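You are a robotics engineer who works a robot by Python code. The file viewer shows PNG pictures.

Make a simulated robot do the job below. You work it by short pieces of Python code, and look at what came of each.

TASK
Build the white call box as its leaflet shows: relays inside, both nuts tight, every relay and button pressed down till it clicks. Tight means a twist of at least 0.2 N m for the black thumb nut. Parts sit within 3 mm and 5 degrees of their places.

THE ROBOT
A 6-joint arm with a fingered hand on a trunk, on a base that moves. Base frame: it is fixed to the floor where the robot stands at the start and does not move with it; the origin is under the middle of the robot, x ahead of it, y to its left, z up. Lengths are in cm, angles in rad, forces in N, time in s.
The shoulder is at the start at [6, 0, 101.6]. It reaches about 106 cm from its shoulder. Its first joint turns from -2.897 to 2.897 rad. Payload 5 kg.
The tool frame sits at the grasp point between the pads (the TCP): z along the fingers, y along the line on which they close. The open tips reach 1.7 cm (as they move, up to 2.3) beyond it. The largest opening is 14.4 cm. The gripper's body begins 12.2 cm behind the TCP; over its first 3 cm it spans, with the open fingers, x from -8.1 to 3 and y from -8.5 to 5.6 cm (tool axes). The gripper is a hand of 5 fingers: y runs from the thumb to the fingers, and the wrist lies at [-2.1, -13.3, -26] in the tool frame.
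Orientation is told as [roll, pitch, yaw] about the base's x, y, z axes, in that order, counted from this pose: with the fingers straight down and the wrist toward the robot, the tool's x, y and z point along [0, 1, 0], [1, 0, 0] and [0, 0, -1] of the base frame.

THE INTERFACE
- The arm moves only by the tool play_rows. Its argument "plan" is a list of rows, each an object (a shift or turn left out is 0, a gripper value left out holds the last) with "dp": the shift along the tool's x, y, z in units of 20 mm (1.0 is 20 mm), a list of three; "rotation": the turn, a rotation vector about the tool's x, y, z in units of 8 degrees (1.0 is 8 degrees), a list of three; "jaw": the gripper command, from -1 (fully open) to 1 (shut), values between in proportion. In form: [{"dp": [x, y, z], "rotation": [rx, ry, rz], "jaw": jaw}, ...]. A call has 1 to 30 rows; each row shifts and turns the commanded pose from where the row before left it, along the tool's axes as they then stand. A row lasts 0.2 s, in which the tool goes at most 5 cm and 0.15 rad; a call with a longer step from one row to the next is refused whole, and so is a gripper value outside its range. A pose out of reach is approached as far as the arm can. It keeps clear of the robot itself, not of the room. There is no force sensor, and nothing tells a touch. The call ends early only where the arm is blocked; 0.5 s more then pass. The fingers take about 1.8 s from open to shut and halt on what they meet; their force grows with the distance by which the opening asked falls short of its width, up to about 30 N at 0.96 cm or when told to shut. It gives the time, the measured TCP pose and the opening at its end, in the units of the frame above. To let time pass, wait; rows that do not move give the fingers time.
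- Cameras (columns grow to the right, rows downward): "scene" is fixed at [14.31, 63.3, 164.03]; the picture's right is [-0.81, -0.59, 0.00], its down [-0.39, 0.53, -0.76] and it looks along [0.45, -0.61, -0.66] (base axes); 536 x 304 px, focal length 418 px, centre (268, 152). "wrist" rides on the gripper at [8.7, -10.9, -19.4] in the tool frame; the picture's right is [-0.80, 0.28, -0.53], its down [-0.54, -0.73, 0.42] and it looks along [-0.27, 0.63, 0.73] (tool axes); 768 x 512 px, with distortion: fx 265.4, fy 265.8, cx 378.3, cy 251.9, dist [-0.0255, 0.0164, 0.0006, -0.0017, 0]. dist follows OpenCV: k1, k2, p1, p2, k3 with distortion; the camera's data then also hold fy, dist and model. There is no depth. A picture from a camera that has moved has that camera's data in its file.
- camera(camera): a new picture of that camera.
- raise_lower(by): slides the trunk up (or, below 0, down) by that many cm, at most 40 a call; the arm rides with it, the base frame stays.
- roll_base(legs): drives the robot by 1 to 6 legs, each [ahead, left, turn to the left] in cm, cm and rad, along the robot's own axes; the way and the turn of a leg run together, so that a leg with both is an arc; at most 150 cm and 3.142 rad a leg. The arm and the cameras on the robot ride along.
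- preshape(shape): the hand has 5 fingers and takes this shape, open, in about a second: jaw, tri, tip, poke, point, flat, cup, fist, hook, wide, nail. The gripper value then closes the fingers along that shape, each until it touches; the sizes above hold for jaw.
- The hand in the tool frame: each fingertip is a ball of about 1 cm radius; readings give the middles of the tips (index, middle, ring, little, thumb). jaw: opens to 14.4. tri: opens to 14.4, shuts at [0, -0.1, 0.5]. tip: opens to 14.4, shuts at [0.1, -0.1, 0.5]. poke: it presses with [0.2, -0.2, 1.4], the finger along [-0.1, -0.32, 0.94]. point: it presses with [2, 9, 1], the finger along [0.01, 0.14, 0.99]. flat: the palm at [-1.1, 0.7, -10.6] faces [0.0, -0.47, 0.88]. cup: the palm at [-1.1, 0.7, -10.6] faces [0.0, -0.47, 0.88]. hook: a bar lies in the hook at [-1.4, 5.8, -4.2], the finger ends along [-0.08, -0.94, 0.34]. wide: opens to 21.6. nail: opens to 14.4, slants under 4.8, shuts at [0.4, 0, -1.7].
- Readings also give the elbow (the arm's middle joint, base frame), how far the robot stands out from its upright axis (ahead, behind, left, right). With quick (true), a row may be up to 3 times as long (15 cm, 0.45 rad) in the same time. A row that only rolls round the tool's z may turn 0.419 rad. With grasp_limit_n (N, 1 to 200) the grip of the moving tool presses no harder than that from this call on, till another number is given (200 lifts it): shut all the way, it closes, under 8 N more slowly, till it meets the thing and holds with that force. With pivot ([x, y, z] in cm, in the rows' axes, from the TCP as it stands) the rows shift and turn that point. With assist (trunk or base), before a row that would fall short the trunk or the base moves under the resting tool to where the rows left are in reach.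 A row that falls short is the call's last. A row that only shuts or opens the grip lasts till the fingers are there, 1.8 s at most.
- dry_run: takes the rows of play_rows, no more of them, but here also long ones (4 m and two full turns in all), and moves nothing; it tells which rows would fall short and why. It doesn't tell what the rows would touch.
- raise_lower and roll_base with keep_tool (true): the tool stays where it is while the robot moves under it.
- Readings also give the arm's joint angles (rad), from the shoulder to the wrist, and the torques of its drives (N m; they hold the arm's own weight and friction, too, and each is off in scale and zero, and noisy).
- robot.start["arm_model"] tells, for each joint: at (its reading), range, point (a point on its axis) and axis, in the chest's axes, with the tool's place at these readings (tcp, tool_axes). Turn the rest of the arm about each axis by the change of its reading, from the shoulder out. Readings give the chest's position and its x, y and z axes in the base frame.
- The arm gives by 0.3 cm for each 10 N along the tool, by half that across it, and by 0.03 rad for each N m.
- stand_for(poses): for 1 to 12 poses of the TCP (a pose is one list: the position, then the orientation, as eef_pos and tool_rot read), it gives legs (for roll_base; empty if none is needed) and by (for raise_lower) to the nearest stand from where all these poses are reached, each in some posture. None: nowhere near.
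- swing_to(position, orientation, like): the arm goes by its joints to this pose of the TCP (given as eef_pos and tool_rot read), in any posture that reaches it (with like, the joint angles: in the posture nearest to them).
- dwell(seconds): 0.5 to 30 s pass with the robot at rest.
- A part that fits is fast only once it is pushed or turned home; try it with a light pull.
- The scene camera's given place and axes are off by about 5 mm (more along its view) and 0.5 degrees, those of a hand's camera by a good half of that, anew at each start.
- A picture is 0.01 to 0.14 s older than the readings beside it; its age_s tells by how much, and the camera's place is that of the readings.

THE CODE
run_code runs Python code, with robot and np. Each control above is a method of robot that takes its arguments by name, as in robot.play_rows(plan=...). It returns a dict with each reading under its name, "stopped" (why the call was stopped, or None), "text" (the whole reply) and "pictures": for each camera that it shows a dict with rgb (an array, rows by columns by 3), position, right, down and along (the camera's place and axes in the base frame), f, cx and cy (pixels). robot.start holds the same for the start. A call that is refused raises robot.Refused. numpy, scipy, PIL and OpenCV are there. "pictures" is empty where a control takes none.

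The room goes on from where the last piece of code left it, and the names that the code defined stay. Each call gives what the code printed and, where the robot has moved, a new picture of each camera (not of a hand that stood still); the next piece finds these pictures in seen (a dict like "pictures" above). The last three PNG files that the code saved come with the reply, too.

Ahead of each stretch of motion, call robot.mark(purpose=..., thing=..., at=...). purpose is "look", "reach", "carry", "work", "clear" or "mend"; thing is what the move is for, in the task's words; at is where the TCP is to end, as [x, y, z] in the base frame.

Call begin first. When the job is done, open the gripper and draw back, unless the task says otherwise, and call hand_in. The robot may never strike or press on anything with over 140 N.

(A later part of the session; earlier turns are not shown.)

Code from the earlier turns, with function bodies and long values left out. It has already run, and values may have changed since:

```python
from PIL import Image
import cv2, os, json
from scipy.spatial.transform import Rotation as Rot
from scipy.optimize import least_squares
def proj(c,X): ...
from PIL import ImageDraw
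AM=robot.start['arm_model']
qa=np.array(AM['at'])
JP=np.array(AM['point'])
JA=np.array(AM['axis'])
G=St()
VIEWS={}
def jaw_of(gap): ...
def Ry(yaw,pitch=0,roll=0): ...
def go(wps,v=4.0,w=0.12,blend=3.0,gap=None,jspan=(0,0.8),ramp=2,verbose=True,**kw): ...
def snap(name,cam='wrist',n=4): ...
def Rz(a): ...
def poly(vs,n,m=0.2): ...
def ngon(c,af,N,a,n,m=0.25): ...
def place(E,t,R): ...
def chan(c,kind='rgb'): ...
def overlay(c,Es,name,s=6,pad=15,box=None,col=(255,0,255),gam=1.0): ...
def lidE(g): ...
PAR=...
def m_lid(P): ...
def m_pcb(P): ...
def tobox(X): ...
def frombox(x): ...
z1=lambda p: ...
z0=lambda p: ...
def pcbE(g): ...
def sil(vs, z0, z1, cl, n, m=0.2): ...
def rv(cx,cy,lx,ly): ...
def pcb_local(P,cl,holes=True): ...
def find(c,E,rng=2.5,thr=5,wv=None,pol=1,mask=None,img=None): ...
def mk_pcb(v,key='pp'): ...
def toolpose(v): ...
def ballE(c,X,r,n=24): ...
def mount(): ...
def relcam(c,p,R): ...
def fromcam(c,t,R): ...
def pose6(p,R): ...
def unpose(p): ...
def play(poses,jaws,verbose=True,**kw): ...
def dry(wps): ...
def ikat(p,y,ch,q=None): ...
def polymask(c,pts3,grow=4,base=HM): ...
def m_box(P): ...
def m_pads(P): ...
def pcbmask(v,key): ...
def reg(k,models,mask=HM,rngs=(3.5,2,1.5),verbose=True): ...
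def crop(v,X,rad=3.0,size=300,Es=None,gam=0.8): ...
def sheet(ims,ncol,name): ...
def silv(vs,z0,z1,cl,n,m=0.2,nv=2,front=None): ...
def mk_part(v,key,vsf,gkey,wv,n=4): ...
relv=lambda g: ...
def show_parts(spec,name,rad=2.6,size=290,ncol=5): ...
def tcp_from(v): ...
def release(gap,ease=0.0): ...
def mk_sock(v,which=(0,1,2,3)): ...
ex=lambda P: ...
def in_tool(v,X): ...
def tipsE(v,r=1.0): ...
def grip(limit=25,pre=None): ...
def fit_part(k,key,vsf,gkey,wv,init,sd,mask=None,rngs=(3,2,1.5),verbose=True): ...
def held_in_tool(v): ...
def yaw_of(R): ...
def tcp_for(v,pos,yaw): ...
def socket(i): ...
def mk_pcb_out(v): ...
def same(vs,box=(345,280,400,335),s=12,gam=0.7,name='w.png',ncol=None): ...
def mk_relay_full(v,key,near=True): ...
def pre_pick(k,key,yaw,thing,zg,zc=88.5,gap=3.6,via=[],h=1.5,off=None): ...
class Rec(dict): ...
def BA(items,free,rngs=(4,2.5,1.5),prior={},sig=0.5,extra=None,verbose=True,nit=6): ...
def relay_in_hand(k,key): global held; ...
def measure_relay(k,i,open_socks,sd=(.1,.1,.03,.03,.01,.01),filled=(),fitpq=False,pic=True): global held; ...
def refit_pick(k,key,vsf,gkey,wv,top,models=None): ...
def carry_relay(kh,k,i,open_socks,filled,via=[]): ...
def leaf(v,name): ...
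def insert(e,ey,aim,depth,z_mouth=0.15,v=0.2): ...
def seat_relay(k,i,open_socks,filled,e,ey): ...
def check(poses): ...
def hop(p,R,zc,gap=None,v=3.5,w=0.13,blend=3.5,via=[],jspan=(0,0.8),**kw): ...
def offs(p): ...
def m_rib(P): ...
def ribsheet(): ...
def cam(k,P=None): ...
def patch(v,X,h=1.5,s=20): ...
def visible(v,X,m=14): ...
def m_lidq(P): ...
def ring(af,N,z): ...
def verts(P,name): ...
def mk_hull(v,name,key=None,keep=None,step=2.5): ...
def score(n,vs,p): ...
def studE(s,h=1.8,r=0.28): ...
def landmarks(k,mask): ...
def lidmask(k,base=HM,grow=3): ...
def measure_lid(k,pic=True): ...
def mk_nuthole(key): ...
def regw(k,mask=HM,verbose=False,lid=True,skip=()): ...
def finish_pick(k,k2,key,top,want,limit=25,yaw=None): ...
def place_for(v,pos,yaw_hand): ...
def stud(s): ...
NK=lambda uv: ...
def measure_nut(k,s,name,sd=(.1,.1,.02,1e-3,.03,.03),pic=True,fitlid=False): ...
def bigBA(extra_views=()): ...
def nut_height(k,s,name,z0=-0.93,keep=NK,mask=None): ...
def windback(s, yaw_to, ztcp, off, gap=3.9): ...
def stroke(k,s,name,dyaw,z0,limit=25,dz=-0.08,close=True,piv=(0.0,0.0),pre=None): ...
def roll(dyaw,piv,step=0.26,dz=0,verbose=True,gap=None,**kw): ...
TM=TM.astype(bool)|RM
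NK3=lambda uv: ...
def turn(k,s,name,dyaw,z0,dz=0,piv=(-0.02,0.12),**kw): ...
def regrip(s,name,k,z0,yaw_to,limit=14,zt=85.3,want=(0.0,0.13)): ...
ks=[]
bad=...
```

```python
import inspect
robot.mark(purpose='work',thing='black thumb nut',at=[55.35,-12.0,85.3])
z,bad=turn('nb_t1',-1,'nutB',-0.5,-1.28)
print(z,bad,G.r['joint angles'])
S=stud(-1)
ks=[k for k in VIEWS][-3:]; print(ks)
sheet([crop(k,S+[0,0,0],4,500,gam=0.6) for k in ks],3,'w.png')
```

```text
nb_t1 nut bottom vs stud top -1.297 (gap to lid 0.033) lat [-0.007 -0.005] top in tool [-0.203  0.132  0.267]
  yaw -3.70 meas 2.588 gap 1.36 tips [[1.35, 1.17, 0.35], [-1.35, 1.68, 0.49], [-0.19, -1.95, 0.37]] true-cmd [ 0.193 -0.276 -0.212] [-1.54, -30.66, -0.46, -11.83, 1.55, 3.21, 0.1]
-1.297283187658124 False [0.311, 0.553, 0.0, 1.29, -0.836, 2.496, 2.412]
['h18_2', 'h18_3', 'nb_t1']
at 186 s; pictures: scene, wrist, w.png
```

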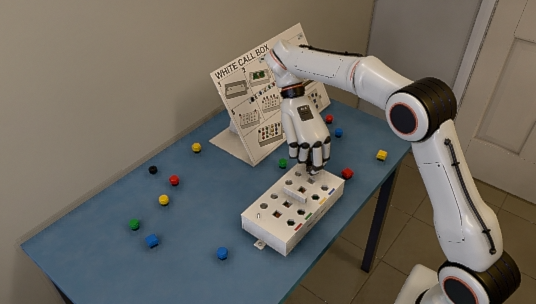

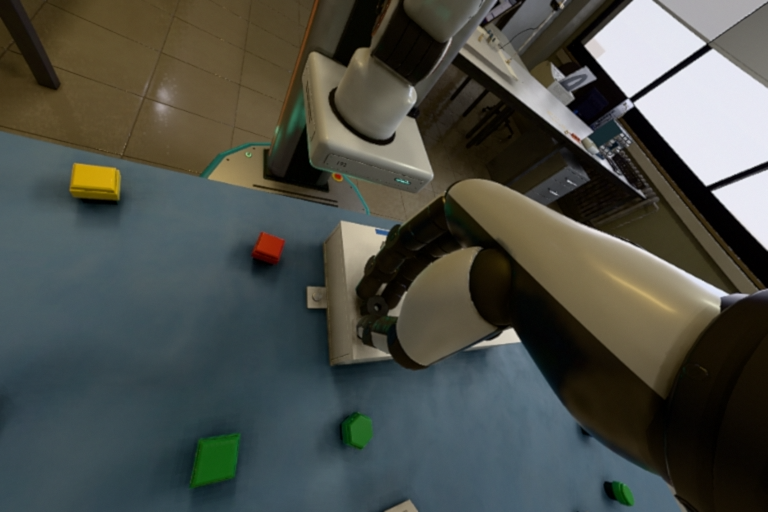

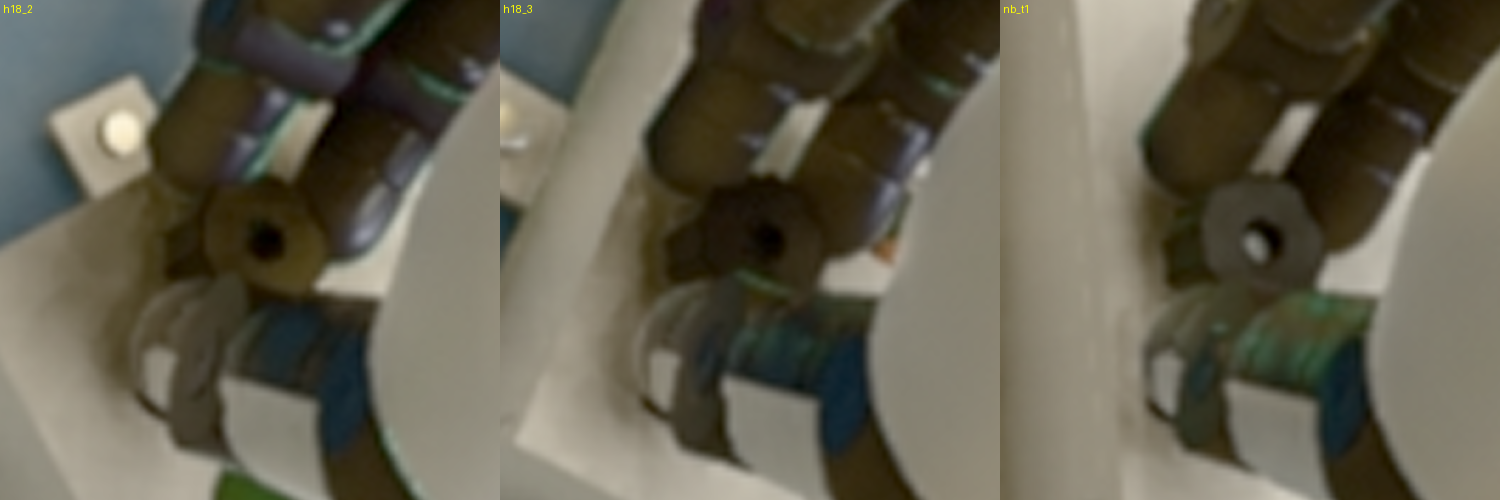

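```python
robot.mark(purpose='work',thing='black thumb nut',at=[55.35,-12.0,85.3])
z=regrip(-1,'nutB','nb_r2',-1.29,0.9,limit=30,zt=85.33)
print([k for k in VIEWS][-14:])
def rect(k,C,half=1.6,n=400,gam=0.6):
    c=cam(k); u=np.linspace(-half,half,n); Y,X=np.meshgrid(-u,-u)
    P=np.stack([C[0]+X,C[1]+Y,np.full_like(X,C[2])],-1).reshape(-1,3)
    uv=proj(c,P).reshape(n,n,2).astype(np.float32)
    im=cv2.remap(VIEWS[k]['fl'].astype(np.float32),uv[...,0],uv[...,1],cv2.INTER_CUBIC)
    return np.clip(255*(np.clip(im,0,255)/255)**gam,0,255).astype(np.uint8)
```

```text
nb_r2 nut bottom vs stud top -1.334 (gap to lid -0.004) lat [ 0.003 -0.013] top in tool [-0.1    0.292  0.4  ]
  tcp [ 55.043 -11.923  85.239] corr [0.179 0.066 0.031] [-0.14, -21.08, -0.19, -15.85, 2.0, 1.02, 0.09]
t193.6 pos [ 55.19 -11.81  85.39] rpy [-0.002  0.001  0.905] err [ 0.092 -0.134  0.029] gap 1.41 tips [1.14, 1.48, 0.62] [0.05, -2.0, 0.42]
['h10', 'h11', 'h12', 'h13', 'h14', 'h15', 'h16', 'h17', 'h18_0', 'h18_1', 'h18_2', 'h18_3', 'nb_t1', 'nb_r2']
at 194 s; pictures: scene, wrist
```

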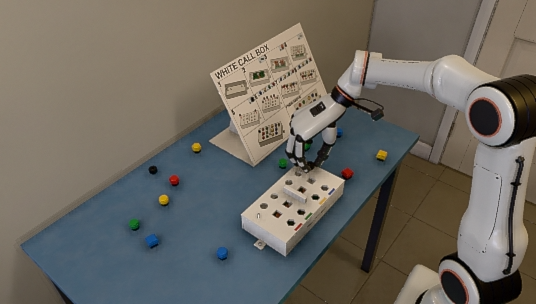

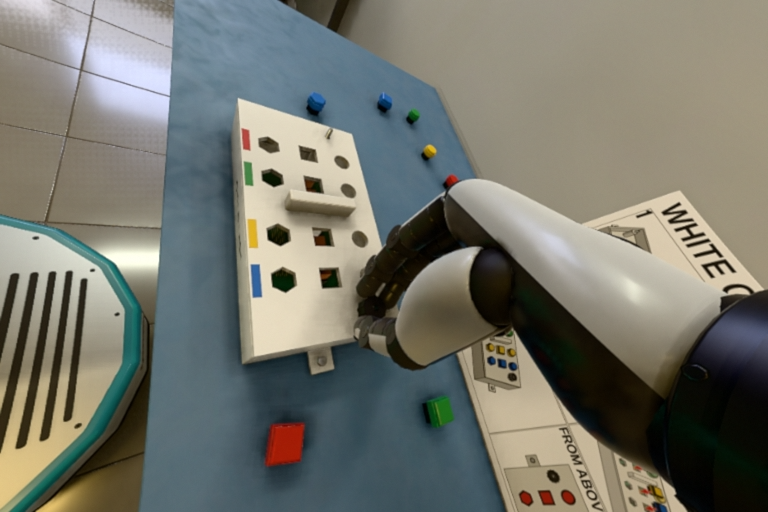

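```python
snap('nb_g2'); print(G.r['joint torques'],G.r['fingertips'],G.r['joint angles'])
z,bad=turn('nb_t2',-1,'nutB',-0.7,-1.32)
print(z,bad,G.r['joint angles'])
def topcrop(k,X,half=1.7,n=450,gam=0.5):
    c=cam(k); u=np.linspace(-half,half,n); Y,Xx=np.meshgrid(-u,-u)
    P=np.stack([X[0]+Xx,X[1]+Y,np.full_like(Y,X[2])],-1).reshape(-1,3)
    uv=proj(c,P).reshape(n,n,2).astype(np.float32)
    im=cv2.remap(VIEWS[k]['fl'].astype(np.float32),uv[...,0],uv[...,1],cv2.INTER_CUBIC)
    I=Image.fromarray(np.clip(255*(np.clip(im,0,255)/255)**gam,0,255).astype(np.uint8)); ImageDraw.Draw(I).text((3,3),k,fill=(255,255,0)); return I
regw('nb_g2',TM)
sheet([topcrop(k,S+[0,0,-1.32+1.8]) for k in ['nb_t1','nb_r2','nb_g2','nb_t2']],4,'w.png')
```

```text
[0.9, -21.52, -0.16, -15.77, 1.89, 0.77, -0.02] [[1.14, 1.48, 0.62], [-1.21, 1.67, 0.6], [-3.47, -1.01, -8.12], [-5.08, -1.16, -9.02], [0.05, -2.0, 0.42]] [0.567, 0.143, 0.0, 1.857, 0.314, 1.388, -2.162]
Traceback (most recent call last):
  File "code60", line 6, in m_lidq
    E,pol=lidE(P['lg']); return place(E,*unpose(P['lq'])),pol,LUM
          ~~~~^^^^^^^^^
  File "code11", line 4, in lidE
    E=[rect((0,0,0),Wd,L,16,0.04)]; pol=[-np.ones(64)]
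       ~~~~^^^^^^^^^^^^^^^^^^^^^^
  File "code88", line 5, in rect
    c=cam(k); u=np.linspace(-half,half,n); Y,X=np.meshgrid(-u,-u)
  File "code56", line 11, in cam
    if 'dist' not in VIEWS[k]: return adj(VIEWS[k],P['v_s0'])
                     ~~~~~^^^
KeyError: (0, 0, 0)
at 195 s; pictures: scene, wrist
```

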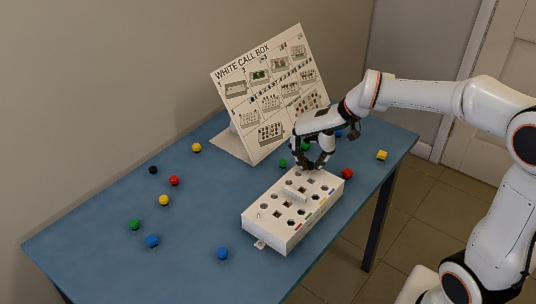

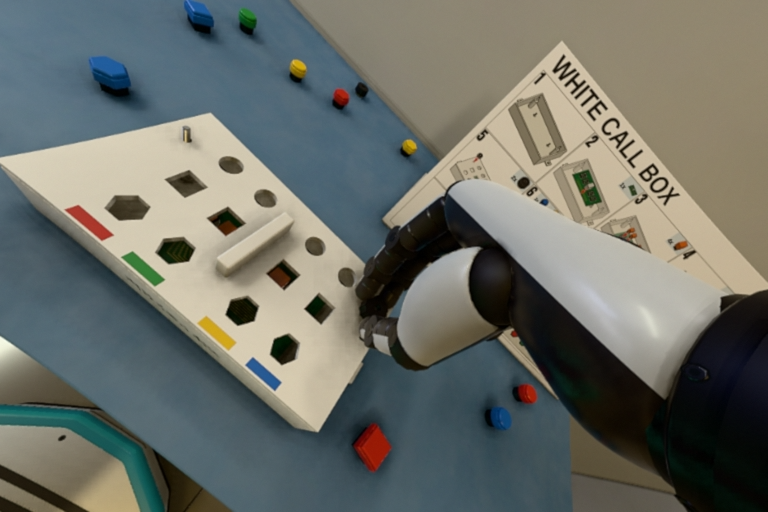

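```python
import linecache,ast
for fn,v in list(linecache.cache.items()):
    if fn.startswith('code') and len(v)>2:
        src=''.join(v[2])
        if 'def rect(' in src:
            t=ast.parse(src)
            for n in t.body:
                if isinstance(n,ast.FunctionDef) and n.name=='rect':
                    s=ast.get_source_segment(src,n); print(fn); print(s)
                    if fn!='code88': good=s
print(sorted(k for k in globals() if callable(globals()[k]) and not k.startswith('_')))
```

```text
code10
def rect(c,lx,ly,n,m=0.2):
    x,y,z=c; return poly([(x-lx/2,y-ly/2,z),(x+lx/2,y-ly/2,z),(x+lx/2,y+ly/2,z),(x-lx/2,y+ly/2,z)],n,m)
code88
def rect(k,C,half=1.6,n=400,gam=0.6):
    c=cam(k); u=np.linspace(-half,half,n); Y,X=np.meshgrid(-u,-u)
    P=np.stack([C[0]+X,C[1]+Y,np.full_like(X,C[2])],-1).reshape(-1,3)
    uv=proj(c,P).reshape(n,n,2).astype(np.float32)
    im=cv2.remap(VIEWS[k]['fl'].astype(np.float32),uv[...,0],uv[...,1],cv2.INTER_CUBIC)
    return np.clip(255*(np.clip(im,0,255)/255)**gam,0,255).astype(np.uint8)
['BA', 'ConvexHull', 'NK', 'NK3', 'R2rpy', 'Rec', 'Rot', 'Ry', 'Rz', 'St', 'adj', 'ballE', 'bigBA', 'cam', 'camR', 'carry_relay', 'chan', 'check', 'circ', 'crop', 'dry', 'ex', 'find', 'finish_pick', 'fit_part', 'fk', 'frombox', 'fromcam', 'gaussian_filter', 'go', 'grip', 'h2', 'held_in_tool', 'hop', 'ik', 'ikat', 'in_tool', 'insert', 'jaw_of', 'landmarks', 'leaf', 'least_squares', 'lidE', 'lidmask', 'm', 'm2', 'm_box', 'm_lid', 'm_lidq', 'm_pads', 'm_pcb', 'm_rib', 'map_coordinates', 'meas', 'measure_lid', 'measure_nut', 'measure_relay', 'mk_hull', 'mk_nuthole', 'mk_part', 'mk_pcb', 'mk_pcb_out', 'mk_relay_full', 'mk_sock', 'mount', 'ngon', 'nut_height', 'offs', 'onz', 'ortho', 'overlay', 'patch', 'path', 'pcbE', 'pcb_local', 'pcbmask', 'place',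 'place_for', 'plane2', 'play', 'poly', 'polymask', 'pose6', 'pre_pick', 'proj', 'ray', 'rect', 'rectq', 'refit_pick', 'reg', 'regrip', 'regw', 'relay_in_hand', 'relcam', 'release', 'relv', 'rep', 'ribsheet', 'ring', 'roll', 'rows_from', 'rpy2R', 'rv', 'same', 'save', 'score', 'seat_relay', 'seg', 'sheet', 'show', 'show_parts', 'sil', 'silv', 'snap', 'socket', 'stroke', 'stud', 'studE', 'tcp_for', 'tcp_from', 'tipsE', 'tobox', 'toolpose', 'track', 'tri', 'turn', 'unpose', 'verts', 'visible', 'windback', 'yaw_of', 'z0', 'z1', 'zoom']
at 195 s; pictures: none, as the robot has not moved
```

```python
def rect(c,lx,ly,n,m=0.2):
    x,y,z=c; return poly([(x-lx/2,y-ly/2,z),(x+lx/2,y-ly/2,z),(x+lx/2,y+ly/2,z),(x-lx/2,y+ly/2,z)],n,m)
print(G.yaw,{k:G.r[k] for k in ['eef_pos','tool_rot','finger_gap','fingertips','joint torques','joint angles']})
regw('nb_t2',TM); regw('nb_g2',TM)
nut_height('nb_g2',-1,'nutB',-1.32,NK3); nut_height('nb_t2',-1,'nutB',-1.32,NK3)
def topcrop(k,X,half=1.7,n=450,gam=0.5):
    c=cam(k); u=np.linspace(-half,half,n); Y,Xx=np.meshgrid(-u,-u)
    P=np.stack([X[0]+Xx,X[1]+Y,np.full_like(Y,X[2])],-1).reshape(-1,3)
    uv=proj(c,P).reshape(n,n,2).astype(np.float32)
    im=cv2.remap(VIEWS[k]['fl'].astype(np.float32),uv[...,0],uv[...,1],cv2.INTER_CUBIC)
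    I=Image.fromarray(np.clip(255*(np.clip(im,0,255)/255)**gam,0,255).astype(np.uint8)); ImageDraw.Draw(I).text((3,3),k,fill=(255,255,0)); return I
S=stud(-1)
sheet([topcrop(k,S+[0,0,-1.32+1.8]) for k in ['nb_t1','nb_r2','nb_g2','nb_t2']],4,'w.png')
```

```text
0.20000000000000007 {'eef_pos': [55.05, -11.67, 85.3], 'tool_rot': [0.008, 0.0, 0.204], 'finger_gap': 1.13, 'fingertips': [[1.31, 1.21, 0.59], [-1.21, 1.67, 0.6], [-3.57, -0.53, -9.31], [-5.21, -0.83, -10.06], [-0.55, -1.84, 0.26]], 'joint torques': [1.34, -17.95, -0.44, -17.71, 0.83, -1.89, -0.02], 'joint angles': [0.501, -0.093, 0.0, 2.124, 0.445, 0.819, -1.339]}
nb_g2 nut bottom vs stud top -1.328 (gap to lid 0.002) lat [ 0.002 -0.005] top in tool [-0.074  0.063  0.479]
nb_t2 nut bottom vs stud top -1.337 (gap to lid -0.007) lat [-0.004 -0.008] top in tool [-0.223  0.14   0.452]
at 195 s; pictures: w.png
```

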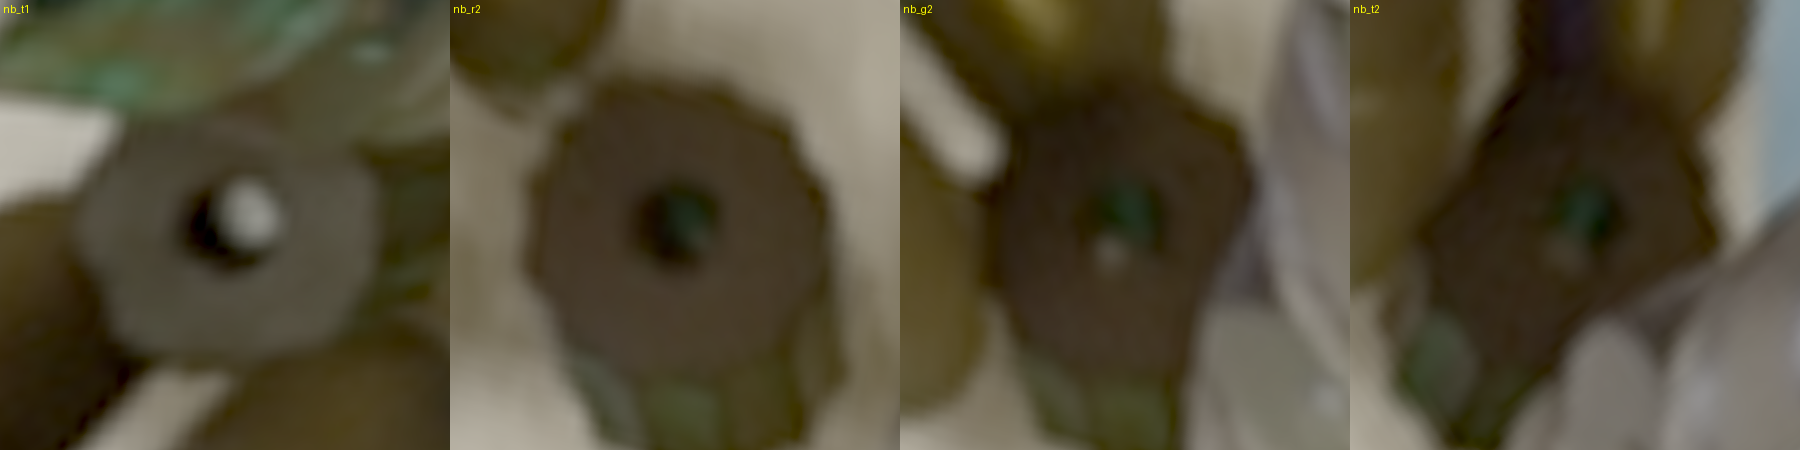

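```python
am=robot.start['arm_model']; print(am)
for k in list(VIEWS)[-32:]:
    rd=VIEWS[k].get('rd')
    if rd: print(k,rd['t'],rd['shape'],'yaw %.2f'%rd['tool_rot'][2],'gap',rd['finger_gap'],'th',rd['fingertips'][4],'ix',rd['fingertips'][0],rd['joint torques'],'q7',rd['joint angles'][6])
for i in range(5):
    r=robot.camera(camera='wrist'); print([k for k in r.keys()], r.get('joint torques'))
```

```text
{'at': [1.23517, -0.15411, 0.0, 2.00399, 0.29007, 1.35525, -1.8579], 'range': [[-2.86234, 2.86234], [-1.46608, 2.05949], [0.0, 0.0], [0.03491, 2.56563], [-2.86234, 2.86234], [-2.86234, 2.86234], [-3.00197, 3.00197]], 'point': [[6.0, 0.03, -17.14], [6.0, 0.04, 0.02], [5.46, 1.58, 10.51], [5.48, 1.53, 35.58], [9.99, -11.41, 35.73], [18.83, -36.73, 28.05], [23.04, -36.73, 22.46]], 'axis': [[0.0, -0.0004, -1.0], [0.9442, 0.3293, -0.0001], [0.0, 0.0, 0.0], [0.9442, 0.3293, -0.0001], [0.3166, -0.9078, -0.2752], [0.9643, -0.2451, 0.1004], [0.6018, -0.0003, -0.7986]], 'slides': [False, False, False, False, False, False, False], 'tcp': [32.16, -34.61, 2.03], 'tool_axes': [[0.0, 1.0, -0.0004], [1.0, 0.0, 0.0], [0.0, -0.0004, -1.0]]}
g4 99.5 tip yaw -0.05 gap 5.53 th [0.03, -4.07, 0.38] ix [0.04, 3.86, 0.49] [0.27, -26.53, 0.37, -18.54, -0.23, -2.21, 0.01] q7 0.243
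g5 103.4 tip yaw -0.05 gap 5.53 th [0.03, -4.07, 0.38] ix [0.04, 3.86, 0.49] [-0.89, -12.51, -0.14, -19.49, 0.13, -2.17, 0.18] q7 -0.293
g6 104.9 tip yaw -0.06 gap 5.53 th [0.03, -4.07, 0.38] ix [0.04, 3.86, 0.49] [-0.07, -12.74, -0.05, -19.21, 0.06, -2.49, 0.02] q7 -0.271
g7 105.9 tip yaw -0.06 gap 5.53 th [0.03, -4.07, 0.38] ix [-0.01, 3.65, 0.49] [0.3, -9.94, 0.11, -13.82, 0.06, -1.76, -0.08] q7 -0.26
sc4 105.9 tip yaw -0.06 gap 5.53 th [0.03, -4.07, 0.38] ix [-0.01, 3.65, 0.49] [0.3, -9.94, 0.11, -13.82, 0.06, -1.76, -0.08] q7 -0.26
h0 112.5 tip yaw 0.50 gap 4.0 th [-0.06, -3.13, 0.42] ix [0.05, 3.03, 0.57] [0.85, -32.65, -0.31, -15.78, 2.2, 0.78, 0.02] q7 -2.161
h1 115.2 tip yaw 0.50 gap 1.76 th [-0.01, -2.26, 0.4] ix [0.05, 1.75, 0.63] [0.53, -32.34, -0.06, -15.63, 2.04, 1.04, 0.01] q7 -2.168
h2 118.5 tip yaw 1.50 gap 1.67 th [0.04, -2.19, 0.38] ix [0.14, 1.72, 0.56] [0.62, -25.47, -0.06, -14.29, 1.96, 1.44, 0.0] q7 -2.724
h3 120.0 tip yaw 1.50 gap 1.56 th [0.04, -2.19, 0.38] ix [0.15, 1.75, 0.54] [0.25, -25.53, -0.56, -14.56, 1.95, 1.63, 0.03] q7 -2.721
h4 121.0 tip yaw 1.50 gap 1.55 th [0.05, -2.31, 0.37] ix [0.15, 1.75, 0.54] [-0.11, -24.95, -0.08, -14.4, 1.8, 2.26, 0.09] q7 -2.723
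h5 121.8 tip yaw 1.50 gap 1.71 th [0.07, -2.19, 0.37] ix [0.1, 1.52, 0.68] [-0.51, -24.09, 0.26, -13.85, 1.54, 1.69, 0.05] q7 -2.724
h6 124.5 tip yaw -0.40 gap 1.68 th [0.12, -2.03, 0.41] ix [0.12, 1.71, 0.58] [-0.21, -13.7, -0.02, -15.03, -0.3, -1.1, -0.06] q7 0.058
h7 127.0 tip yaw -2.70 gap 1.67 th [0.0, -2.0, 0.31] ix [0.12, 1.71, 0.58] [-2.29, -24.77, 0.42, -12.33, 0.37, 0.89, -0.35] q7 1.784
h8 133.2 tip yaw 1.60 gap 3.62 th [-0.02, -3.09, 0.49] ix [0.07, 2.9, 0.57] [-0.31, -25.29, 0.18, -14.66, 1.69, 1.56, 0.06] q7 -2.826
sc5 133.2 tip yaw 1.60 gap 3.62 th [-0.02, -3.09, 0.49] ix [0.07, 2.9, 0.57] [-0.31, -25.29, 0.18, -14.66, 1.69, 1.56, 0.06] q7 -2.826
h9 140.0 tip yaw 2.49 gap 0.31 th [0.58, -1.56, 0.51] ix [0.11, 1.52, 0.73] [-7.75, -26.26, -0.48, -15.25, 4.94, 2.17, -1.11] q7 2.51
h10 148.1 tri yaw 1.60 gap 3.74 th [-0.05, -3.08, 0.47] ix [1.18, 3.05, 0.45] [-0.83, -24.93, 0.25, -15.03, 1.87, 1.68, -0.08] q7 -2.836
h11 150.7 tri yaw 1.60 gap 1.61 th [0.03, -2.13, 0.49] ix [1.21, 1.71, 0.65] [1.12, -25.39, -0.57, -15.04, 1.49, 1.53, -0.03] q7 -2.833
h12 154.0 tri yaw -1.10 gap 1.72 th [0.09, -1.82, 0.27] ix [1.27, 1.7, 0.54] [-0.65, -16.46, -0.11, -15.7, -1.41, -0.37, -0.07] q7 1.175
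h13 156.6 tri yaw 2.48 gap 1.78 th [-0.08, -2.04, 0.23] ix [1.29, 1.53, 0.5] [-0.56, -28.14, 0.22, -11.98, 0.92, 1.62, 0.02] q7 2.512
h14 162.6 tri yaw 1.60 gap 4.01 th [0.01, -3.03, 0.42] ix [1.27, 2.86, 0.57] [-0.76, -25.64, -0.29, -14.89, 1.74, 1.75, -0.07] q7 -2.829
h15 168.0 tri yaw -1.10 gap 1.55 th [-0.01, -1.89, 0.35] ix [1.25, 1.64, 0.62] [1.0, -16.25, 0.21, -15.51, -2.16, -0.62, -0.06] q7 1.169
h16 170.7 tri yaw 2.48 gap 1.78 th [0.08, -1.9, 0.31] ix [1.21, 1.62, 0.53] [-0.75, -29.14, 0.33, -14.91, 1.27, 1.25, -0.32] q7 2.51
h17 176.8 tri yaw 1.60 gap 3.88 th [0.0, -3.12, 0.44] ix [1.22, 2.88, 0.52] [-0.03, -25.44, 0.06, -14.56, 1.67, 1.76, 0.11] q7 -2.824
h18_0 181.7 tri yaw -0.80 gap 1.37 th [0.17, -1.67, 0.45] ix [1.29, 1.48, 0.46] [2.14, -17.49, 0.01, -18.45, -2.43, -0.71, -0.2] q7 0.857
h18_1 183.2 tri yaw -1.80 gap 1.38 th [0.17, -1.67, 0.45] ix [1.29, 1.48, 0.46] [1.85, -23.56, -0.2, -15.08, -3.11, 0.87, -0.05] q7 1.536
h18_2 184.3 tri yaw -2.60 gap 1.39 th [0.16, -1.87, 0.38] ix [1.26, 1.4, 0.58] [1.25, -27.87, 0.12, -12.88, -1.7, 1.87, -0.14] q7 1.778
h18_3 185.3 tri yaw 3.08 gap 1.38 th [-0.05, -1.86, 0.45] ix [1.37, 1.26, 0.45] [-0.85, -31.36, -0.37, -13.33, -0.13, 1.99, 0.08] q7 2.016
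nb_t1 186.2 tri yaw 2.59 gap 1.36 th [-0.19, -1.95, 0.37] ix [1.35, 1.17, 0.35] [-1.54, -30.66, -0.46, -11.83, 1.55, 3.21, 0.1] q7 2.412
nb_r2 192.1 tri yaw 0.90 gap 3.81 th [0.08, -3.02, 0.4] ix [1.25, 2.86, 0.57] [-0.14, -21.08, -0.19, -15.85, 2.0, 1.02, 0.09] q7 -2.164
nb_g2 193.6 tri yaw 0.91 gap 1.41 th [0.05, -2.0, 0.42] ix [1.14, 1.48, 0.62] [0.9, -21.52, -0.16, -15.77, 1.89, 0.77, -0.02] q7 -2.162
nb_t2 194.8 tri yaw 0.20 gap 1.13 th [-0.55, -1.84, 0.26] ix [1.31, 1.21, 0.59] [1.34, -17.95, -0.44, -17.71, 0.83, -1.89, -0.02] q7 -1.339
['stopped', 'text', 'taken', 'pictures'] None
['stopped', 'text', 'taken', 'pictures'] None
['stopped', 'text', 'taken', 'pictures'] None
['stopped', 'text', 'taken', 'pictures'] None
['stopped', 'text', 'taken', 'pictures'] None
at 195 s; pictures: none, as the robot has not moved
```

```python
JI=[0,1,3,4,5,6]
def chain(q):
    R=np.eye(3); t=np.zeros(3); P=[];A=[];Rs=[];Ts=[]
    for i in JI:
        a=JA[i]/np.linalg.norm(JA[i]); P.append(R@JP[i]+t); A.append(R@a)
        Ri=Rot.from_rotvec(a*(q[i]-qa[i])).as_matrix(); t=R@(JP[i]-Ri@JP[i])+t; R=R@Ri; Rs.append(R.copy()); Ts.append(t.copy())
    return np.array(P)/100,np.array(A),Rs,np.array(Ts)/100,(R@np.array(AM['tcp'])+t)/100,R@np.array(AM['tool_axes']).T
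def greg(q):
    P,A,Rs,Ts,p,Rt=chain(q); Y=np.zeros((6,24)); g=np.array([0,0,9.81])
    for l in range(6):
        for j in range(l+1):
            Y[j,4*l]=A[j]@np.cross(P[l]-P[j],g)
            for c in range(3): Y[j,4*l+1+c]=A[j]@np.cross(Rs[l][:,c],g)
    return Y
def jacT(q,at=(0,0,0)):
    P,A,Rs,Ts,p,Rt=chain(q); p=p+Rt@np.array(at)/100
    return np.hstack([np.cross(A,p-P)@Rt,A@Rt])
seenT=set(); L=[]
for k,v in VIEWS.items():
    rd=v.get('rd')
    if rd and 'joint torques' in rd and rd['t'] not in seenT:
        seenT.add(rd['t']); L.append((k,rd))
print(len(L),[k for k,_ in L])
Ys=np.array([greg(rd['joint angles']) for _,rd in L]); Tq=np.array([np.array(rd['joint torques'])[JI] for _,rd in L])
def resf(x):
    th=x[:24]; sc=1+x[24:30]; ze=x[30:36]
    r=((Ys@th)*sc+ze-Tq)/np.array([.7,.7,.5,.2,.2,.08])
    return np.r_[r.ravel(),th*0.01,x[24:30]/0.03,ze/1.0]
so=least_squares(resf,np.zeros(36),loss='soft_l1'); GX=so.x
RES=Tq-((Ys@GX[:24])*(1+GX[24:30])+GX[30:36])
print(np.round(GX[24:],3)); print('mad',1.48*np.median(np.abs(RES),0))
for (k,rd),r in zip(L,RES): print(k,np.round(r,2))
```

```text
68 ['a2', 'a3', 'a4', 'a5', 'b1', 'b2', 'b3', 'b4', 'b5', 'c0', 'c1', 'c2', 'c3', 'c4', 'c5', 'c6', 'c7', 'd0', 'd1', 'd2', 'd3a', 'd4', 'd5', 'e0', 'e1', 'e2', 'e3a', 'e3b', 'f0', 'f1', 'f2', 'f3a', 'f4', 'f5', 'g0', 'g1', 'g2', 'g3', 'g4', 'g5', 'g6', 'g7', 'h0', 'h1', 'h2', 'h3', 'h4', 'h5', 'h6', 'h7', 'h8', 'h9', 'h10', 'h11', 'h12', 'h13', 'h14', 'h15', 'h16', 'h17', 'h18_0', 'h18_1', 'h18_2', 'h18_3', 'nb_t1', 'nb_r2', 'nb_g2', 'nb_t2']
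[ 0.    -0.013  0.008 -0.001  0.014 -0.007  0.116  0.613  0.028  0.017  0.338  0.123]
mad [0.648 1.278 0.949 0.249 0.287 0.112]
a2 [-0.25  0.62  0.36  0.27 -0.2   0.09]
a3 [ 0.44  0.92  0.63  0.16 -0.28  0.09]
a4 [-0.57  0.45 -0.56  0.13 -0.23  0.11]
a5 [ 0.11  0.05 -0.28  0.01 -0.3   0.09]
b1 [ 0.35 -0.86 -0.04  0.2  -0.28  0.  ]
b2 [-0.69  0.26 -0.28  0.09 -0.24  0.06]
b3 [ 0.72 -1.72 -0.8   0.18 -0.13  0.04]
b4 [-0.25 -0.73 -1.45  0.13 -0.06  0.04]
b5 [ 0.73  2.31  2.39 -0.05  0.17 -0.2 ]
c0 [-0.43 -0.1  -0.13  0.11  0.07  0.07]
c1 [-0.24 -0.33  0.26  0.17  0.18 -0.03]
c2 [-0.68 -0.18 -0.58  0.1  -0.18 -0.09]
c3 [-0.28 -0.54 -0.56  0.26 -0.16  0.04]
c4 [ 0.16  1.35  2.84 -0.22  0.02 -0.19]
c5 [ 0.3   2.94  3.31 -0.28  0.38 -0.18]
c6 [ 0.08  3.15  5.32 -0.2   0.53 -0.15]
c7 [-0.2   5.66  6.45 -0.43  0.96 -0.21]
d0 [-0.12 -1.03 -0.42  0.19 -0.08  0.1 ]
d1 [-0.26 -0.54 -0.86  0.12 -0.05  0.01]
d2 [ 0.59 -1.18 -0.45  0.2  -0.18 -0.06]
d3a [ 1.55  6.81  7.64 -0.86  0.57 -0.29]
d4 [ 1.23 -1.04 -0.65 -0.3   0.26 -0.16]
d5 [-0.52  7.72  7.98 -0.49  1.12 -0.22]
e0 [-0.24 -0.42 -0.54  0.22  0.01 -0.06]
e1 [ 0.16 -0.28 -0.35  0.18  0.02  0.06]
e2 [ 0.38 -0.87 -0.89  0.22 -0.09 -0.  ]
e3a [ 1.15  1.14  1.64 -0.05  0.4  -0.18]
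e3b [-1.14  7.5   9.64 -0.21  1.67 -0.22]
f0 [ 0.31 -0.22  0.47  0.   -0.08  0.02]
f1 [ 0.38  0.01 -0.08 -0.15  0.04  0.04]
f2 [-0.36 -1.24 -0.71 -0.07 -0.35  0.04]
f3a [-0.89  2.38  2.79  0.26  0.17 -0.06]
f4 [ 0.12  0.68  1.3  -0.02  0.03 -0.02]
f5 [ 0.67  5.9   8.74 -0.05  1.79 -0.22]
g0 [-0.13 -0.95 -0.06  0.09 -0.29 -0.01]
g1 [ 0.21 -0.54 -0.72 -0.   -0.3  -0.03]
g2 [-0.24  1.96  1.23  0.02  0.11 -0.05]
g3 [ 0.26  0.12 -0.47 -0.22 -0.11 -0.1 ]
g4 [ 0.24 -1.76 -2.05  0.12 -0.4   0.01]
g5 [-0.92 -0.86 -1.89  0.1  -0.29  0.17]
g6 [-0.1  -1.06 -1.8   0.05 -0.58  0.02]
g7 [ 0.27  1.89  3.3   0.05  0.13 -0.09]
h0 [ 0.76  0.01  0.32  0.15 -0.08  0.07]
h1 [ 0.44 -0.03  0.28  0.04  0.19  0.07]
h2 [ 0.57 -0.29  0.57 -0.07 -0.26  0.06]
h3 [ 0.2  -0.44  0.2  -0.04 -0.03  0.1 ]
h4 [-0.16  0.03  0.25 -0.18  0.56  0.12]
h5 [-0.56  0.9   0.79 -0.42 -0.01  0.08]
h6 [-0.25  1.02  1.96  0.    0.79 -0.02]
h7 [-2.32  1.37  1.17  1.22  0.16 -0.23]
h8 [-0.36  0.25 -0.25 -0.23 -0.33  0.03]
h9 [-7.79  2.29 -1.48  3.91  0.41 -0.91]
h10 [-0.88  0.74 -0.25 -0.03 -0.13 -0.09]
h11 [ 1.07  0.52 -0.52 -0.38 -0.22  0.01]
h12 [-0.68 -1.   -0.22  0.19  0.03  0.06]
h13 [-0.6   0.64  1.83  0.01 -0.09  0.13]
h14 [-0.81 -0.04 -0.46 -0.14 -0.07 -0.07]
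h15 [ 0.97 -0.45  0.07 -0.61 -0.19 -0.02]
h16 [-0.79 -0.19 -1.06  0.31 -0.45 -0.17]
h17 [-0.08  0.56 -0.02 -0.26 -0.02  0.17]
h18_0 [ 2.11 -2.92 -2.17 -1.3   0.29 -0.15]
h18_1 [ 1.82 -3.42 -1.01 -1.39  0.59  0.07]
h18_2 [ 1.22 -2.56  0.49 -0.74  1.12  0.03]
h18_3 [-0.89 -3.41  0.09 -0.12  0.84  0.24]
nb_t1 [-1.58 -2.08  1.81  0.74  1.52  0.25]
nb_r2 [-0.2   0.28 -0.39  0.1   0.16  0.13]
nb_g2 [ 0.85 -0.11 -0.3  -0.01 -0.09  0.01]
nb_t2 [ 1.29 -1.12 -1.02 -0.07 -1.08  0.1 ]
at 195 s; pictures: none, as the robot has not moved
```

```python
free_k=['a2','a3','a4','a5','b1','b2','b3','b4','c0','c1','c2','c3','d0','d1','d2','e0','e1','e2','f0','f1','f2','g0','g1','g3','h0','h1','h2','h3','h8','h10','h14','h17','nb_r2']
idx=[i for i,(k,_) in enumerate(L) if k in free_k]
def resf(x):
    th=x[:24]; sc=1+x[24:30]; ze=x[30:36]
    r=((Ys[idx]@th)*sc+ze-Tq[idx])/np.array([.5,.5,.4,.15,.15,.07])
    return np.r_[r.ravel(),th*0.03,x[24:30]/0.03,ze/0.3]
so=least_squares(resf,np.zeros(36),loss='soft_l1'); GX=so.x
RES=Tq-((Ys@GX[:24])*(1+GX[24:30])+GX[30:36]); print('sd',RES[idx].std(0))
def wrench(rd,at=(0,0.13,0.6),sm=0.15,sd=np.array([.6,.7,.55,.17,.17,.08])):
    q=rd['joint angles']; r=np.array(rd['joint torques'])[JI]-((greg(q)@GX[:24])*(1+GX[24:30])+GX[30:36])
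    J=jacT(q,at)/sd[:,None]; H=J.T@J+np.diag(1/np.array([30,30,30,sm,sm,2.])**2); w=np.linalg.solve(H,J.T@(r/sd))
    return w,np.sqrt(np.diag(np.linalg.inv(H)))
for k,rd in L[42:]:
    w,s=wrench(rd); print(k,'F(on part, tool)',np.round(w[:3],1),'M',np.round(w[3:],2),'sdMz %.2f'%s[5])
```

```text
sd [0.444 0.435 0.306 0.073 0.082 0.054]
h0 F(on part, tool) [-0.3 -0.5 -0.1] M [-0.06 -0.01  0.08] sdMz 0.13
h1 F(on part, tool) [ 0.7 -0.7 -0.4] M [-0.03 -0.   -0.01] sdMz 0.13
h2 F(on part, tool) [-0.2 -0.3  0.4] M [-0.03 -0.06  0.08] sdMz 0.13
h3 F(on part, tool) [ 0.1 -0.1 -0.4] M [-0.01 -0.03  0.05] sdMz 0.13
h4 F(on part, tool) [ 2.3  0.8 -1.1] M [-0.02  0.01 -0.07] sdMz 0.13
h5 F(on part, tool) [1.3 0.6 1.6] M [ 0.04  0.02 -0.04] sdMz 0.13
h6 F(on part, tool) [-0.3 -3.   2.9] M [ 0.01 -0.02  0.06] sdMz 0.14
h7 F(on part, tool) [-4.5 -2.3  4.1] M [ 0.03 -0.   -0.05] sdMz 0.12
h8 F(on part, tool) [-0.1  0.1  0.6] M [0.04 0.03 0.07] sdMz 0.13
h9 F(on part, tool) [-18.1  -4.1   5.7] M [ 0.02  0.02 -0.08] sdMz 0.14
h10 F(on part, tool) [-0.6  0.6  0.6] M [ 0.03  0.04 -0.1 ] sdMz 0.14
h11 F(on part, tool) [ 0.3 -1.5 -0.3] M [-0.05 -0.   -0.  ] sdMz 0.13
h12 F(on part, tool) [-1.6 -3.1 -0.6] M [-0.01 -0.02  0.07] sdMz 0.12
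h13 F(on part, tool) [-0.7  2.1  2.3] M [ 0.04 -0.02  0.05] sdMz 0.14
h14 F(on part, tool) [ 0.   0.4 -0.4] M [ 0.05  0.04 -0.14] sdMz 0.13
h15 F(on part, tool) [-1.7  1.4  1.2] M [-0.01 -0.    0.02] sdMz 0.12
h16 F(on part, tool) [-3.5 -2.8 -0.2] M [-0.01 -0.06 -0.08] sdMz 0.14
h17 F(on part, tool) [0.4 0.1 0.3] M [0.01 0.02 0.09] sdMz 0.13
h18_0 F(on part, tool) [-6.1 -0.2 -5.3] M [-0.01 -0.05  0.1 ] sdMz 0.12
h18_1 F(on part, tool) [-4.9  3.2 -6.1] M [ 0.01 -0.    0.08] sdMz 0.11
h18_2 F(on part, tool) [-5.1  6.9 -5.8] M [ 0.03 -0.06 -0.03] sdMz 0.11
h18_3 F(on part, tool) [-2.9  4.8 -6.3] M [0.03 0.01 0.04] sdMz 0.12
nb_t1 F(on part, tool) [-2.   7.7 -3.6] M [ 0.03 -0.06  0.05] sdMz 0.14
nb_r2 F(on part, tool) [ 0.3 -0.   0. ] M [0.02 0.03 0.06] sdMz 0.13
nb_g2 F(on part, tool) [-0.2 -1.1 -0.3] M [-0.03  0.01  0.02] sdMz 0.13
nb_t2 F(on part, tool) [-4.   0.   0.3] M [ 0.02 -0.07  0.25] sdMz 0.13
at 195 s; pictures: none, as the robot has not moved
```

```python
def twist(n=3):
    rds=[G.r]+[robot.dwell(seconds=0.5) for i in range(n-1)]
    T=np.array([r['joint torques'] for r in rds]); rd=dict(rds[-1]); rd['joint torques']=T.mean(0)
    w,s=wrench(rd); print('F',np.round(w[:3],1),'M',np.round(w[3:],2),'each',[round(wrench(r)[0][5],2) for r in rds]); print(T); return w
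z,bad=turn('nb_t3',-1,'nutB',-0.35,-1.33)
w=twist(3)
sheet([topcrop(k,S+[0,0,-1.33+1.8]) for k in ['nb_g2','nb_t2','nb_t3']]+[crop(k,S+[0,0,0],3.5,450,gam=0.55) for k in ['nb_g2','nb_t2','nb_t3']],3,'w.png')
```

```text
nb_t3 nut bottom vs stud top -1.300 (gap to lid 0.030) lat [0.001 0.   ] top in tool [-0.321  0.164  0.425]
  yaw -0.15 meas -0.134 gap 1.12 tips [[1.24, 1.14, 0.49], [-1.4, 1.74, 0.75], [-0.4, -1.86, 0.3]] true-cmd [ 0.106  0.153 -0.061] [1.98, -16.27, -0.13, -19.66, 0.35, -2.48, 0.13]
F [-4.  -0.2 -2.4] M [0.03 0.02 0.32] each [np.float64(0.3), np.float64(0.42), np.float64(0.22)]
[[  1.98 -16.27  -0.13 -19.66   0.35  -2.48   0.13]
 [  3.2  -16.63  -0.19 -19.37  -0.16  -2.57   0.08]
 [  1.86 -16.5    0.4  -19.44   0.06  -2.5    0.03]]
at 197 s; pictures: scene, wrist, w.png
```

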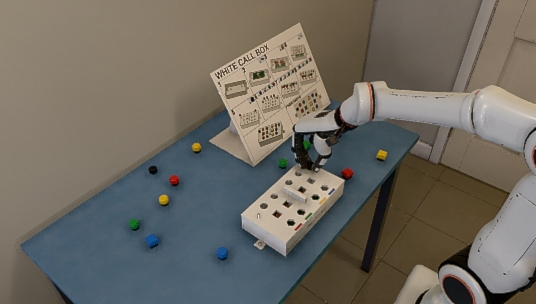

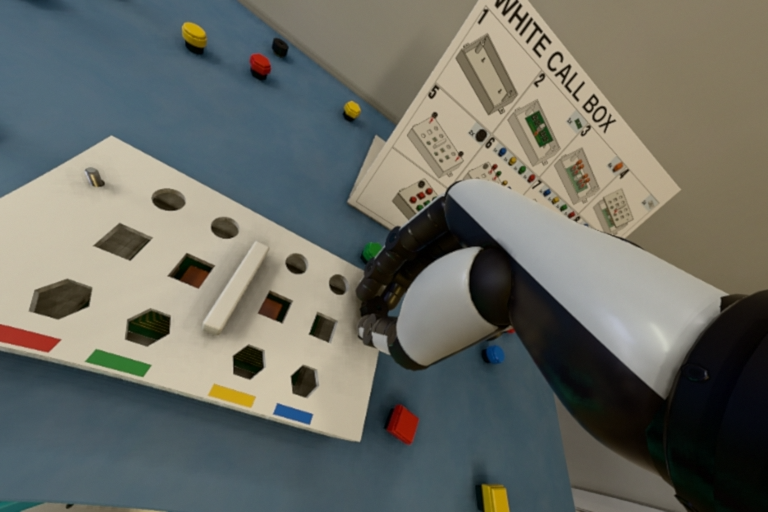

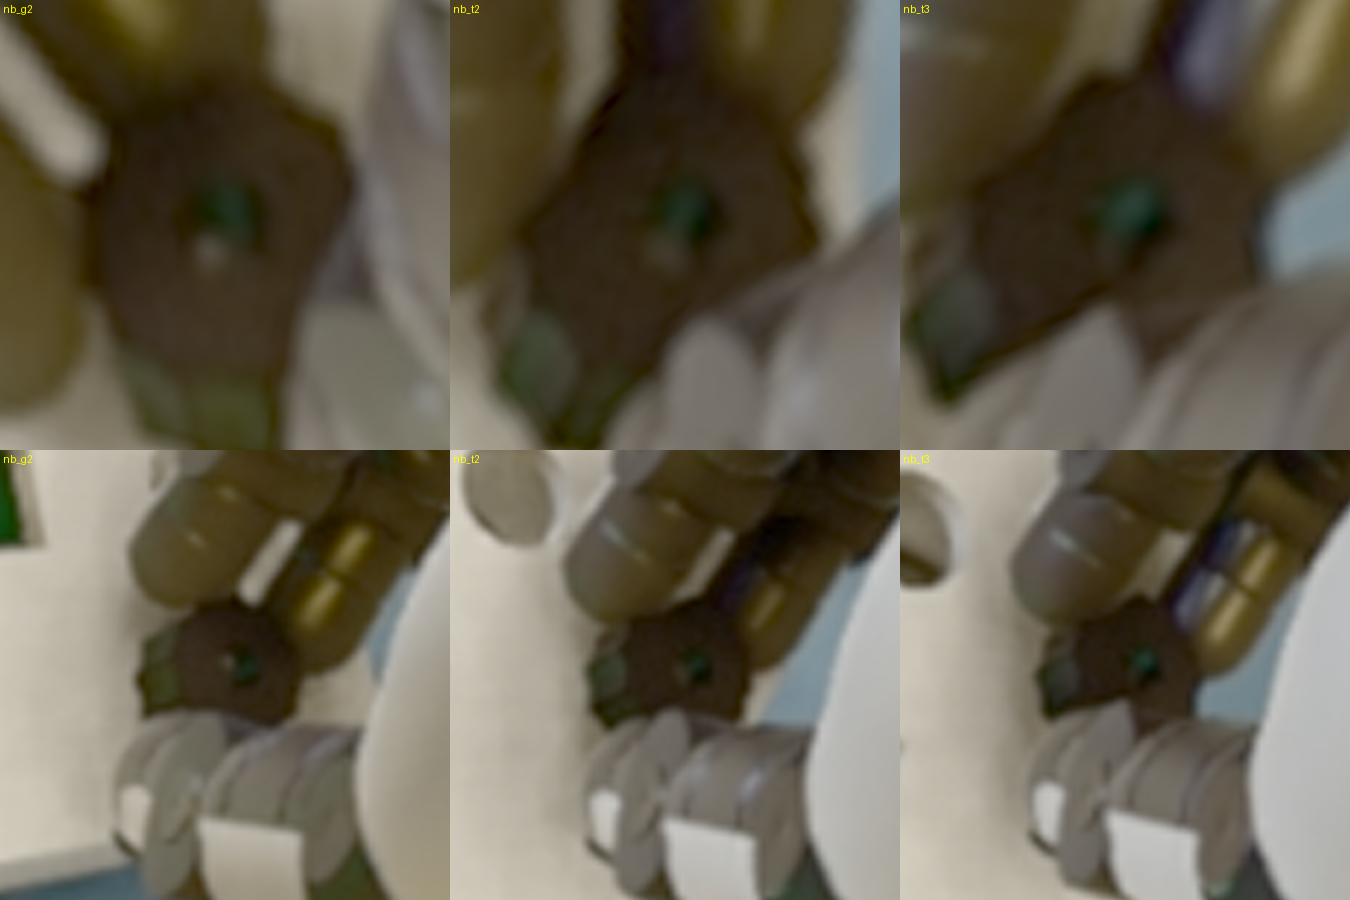

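```python
z,bad=turn('nb_t4',-1,'nutB',-0.4,-1.33)
w=twist(3)
sheet([topcrop(k,S+[0,0,-1.33+1.8]) for k in ['nb_t2','nb_t3','nb_t4']]+[crop(k,S+[0,0,0],3.5,450,gam=0.55) for k in ['nb_t2','nb_t3','nb_t4']],3,'w.png')
```

```text
nb_t4 nut bottom vs stud top -1.257 (gap to lid 0.073) lat [0.011 0.005] top in tool [-0.604 -0.029  0.464]
  yaw -0.55 meas -0.540 gap 0.83 tips [[1.2, 0.87, 0.43], [-1.4, 1.74, 0.75], [1.27, -0.65, 0.02]] true-cmd [0.541 0.281 0.027] [7.73, -15.84, 0.04, -12.86, -2.71, 0.55, -0.72]
F [-15.7  -8.5  -2.2] M [-0.01  0.03  0.28] each [np.float64(0.28), np.float64(0.25), np.float64(0.3)]
[[  7.73 -15.84   0.04 -12.86  -2.71   0.55  -0.72]
 [  6.68 -16.02   0.39 -13.36  -2.43   0.88  -0.73]
 [  6.53 -15.88  -0.03 -13.36  -2.43   0.79  -0.66]]
at 199 s; pictures: scene, wrist, w.png
```

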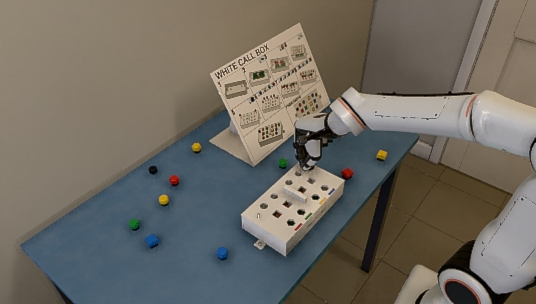

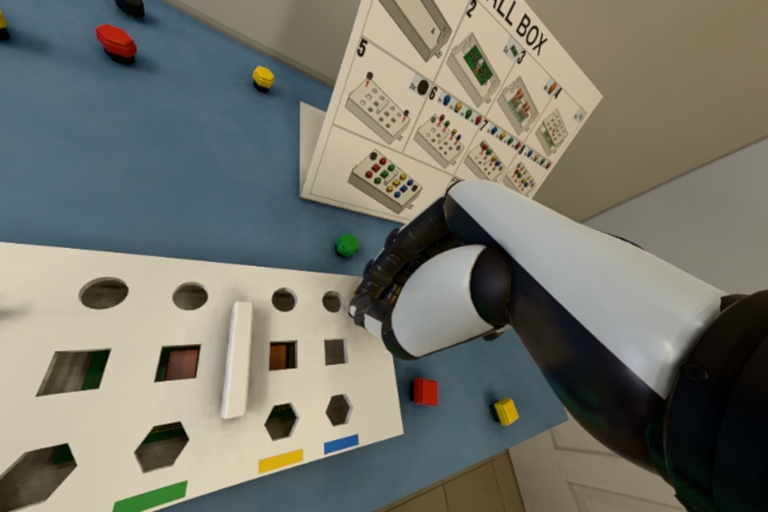

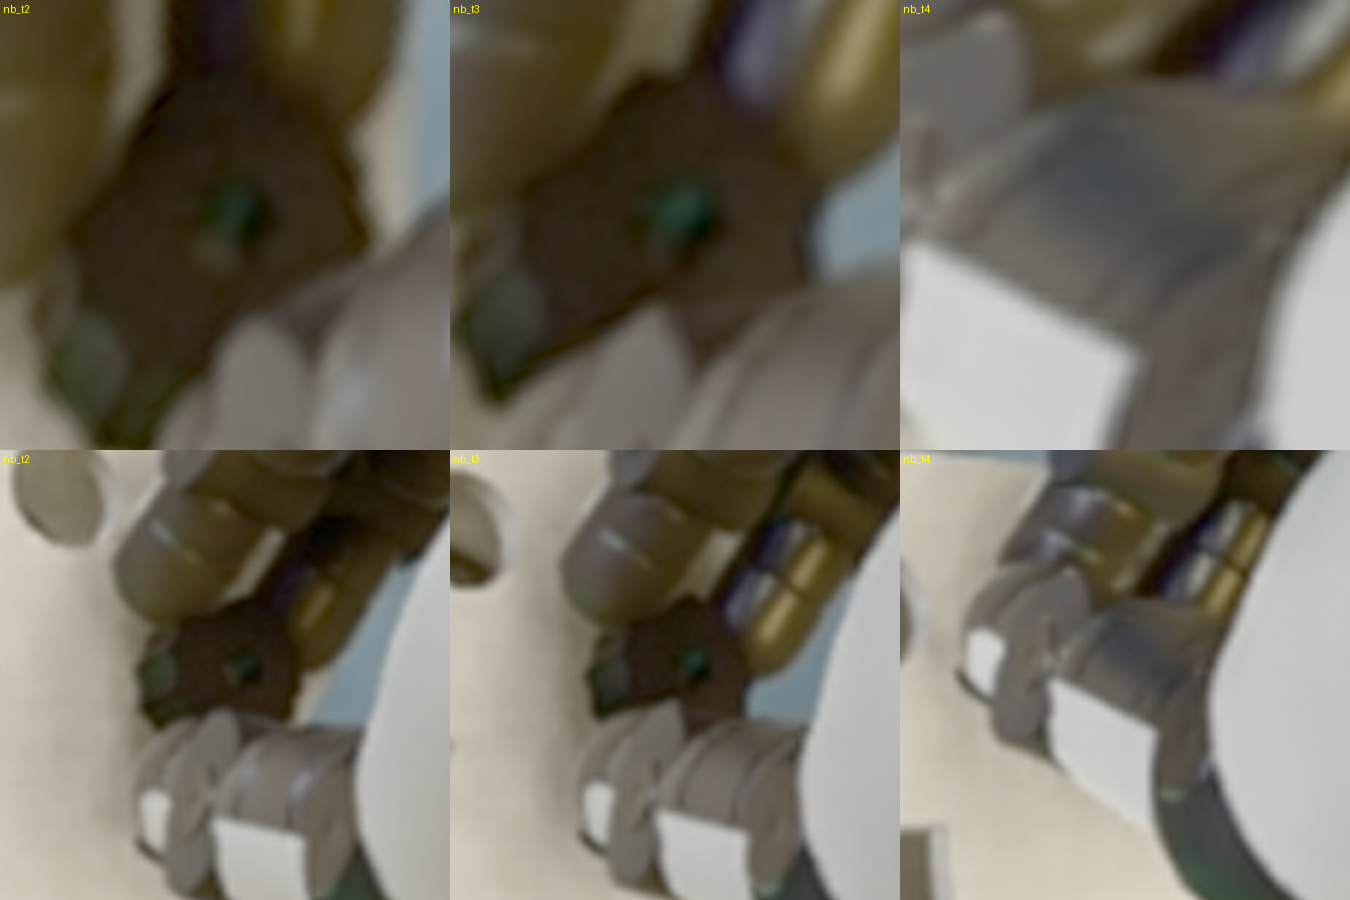

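```python
robot.mark(purpose='mend',thing='black thumb nut',at=[55.2,-11.8,85.3])
p0=G.p.copy(); d=G.R@np.array([1.2,0.5,0])
play([(p0+d*0.6,G.R),(p0+d,G.R),(p0+d,G.R)],[None,None,jaw_of(4.2)],verbose=True,grasp_limit_n=200)
yaw=0.6; R=Ry(yaw); pt=np.r_[S[:2],85.33]-R@np.array([0.05,0.13,0])-np.array([0.05,-0.1,0])
go([(pt,R)],v=0.6,w=0.15,gap=3.8); G.yaw=yaw
snap('nb_r3'); regw('nb_r3',TM); z=nut_height('nb_r3',-1,'nutB',-1.33,None); print(tcp_from('nb_r3')[0],G.r['fingertips'])
sheet([topcrop(k,S+[0,0,-1.33+1.8],n=600) for k in ['nb_r2','nb_r3']],2,'w.png')
```

```text
t200.7 pos [ 56.07 -10.89  85.25] rpy [-0.006  0.003 -0.544] err [-0.08  -0.137 -0.111] gap 4.23 tips [1.18, 3.04, 0.61] [0.03, -3.24, 0.42]
t203.3 pos [ 55.15 -11.95  85.46] rpy [ 0.002 -0.002  0.604] err [-0.021 -0.193  0.13 ] gap 3.89 tips [1.17, 2.89, 0.59] [-0.03, -3.18, 0.4]
nb_r3 nut bottom vs stud top -1.331 (gap to lid -0.001) lat [ 0.003 -0.005] top in tool [-0.009  0.166  0.54 ]
[ 55.16  -11.836  85.383] [[1.17, 2.89, 0.59], [-1.25, 2.91, 0.53], [-3.5, -1.03, -7.75], [-5.26, -1.09, -8.77], [-0.03, -3.18, 0.4]]
at 203 s; pictures: scene, wrist, w.png
```

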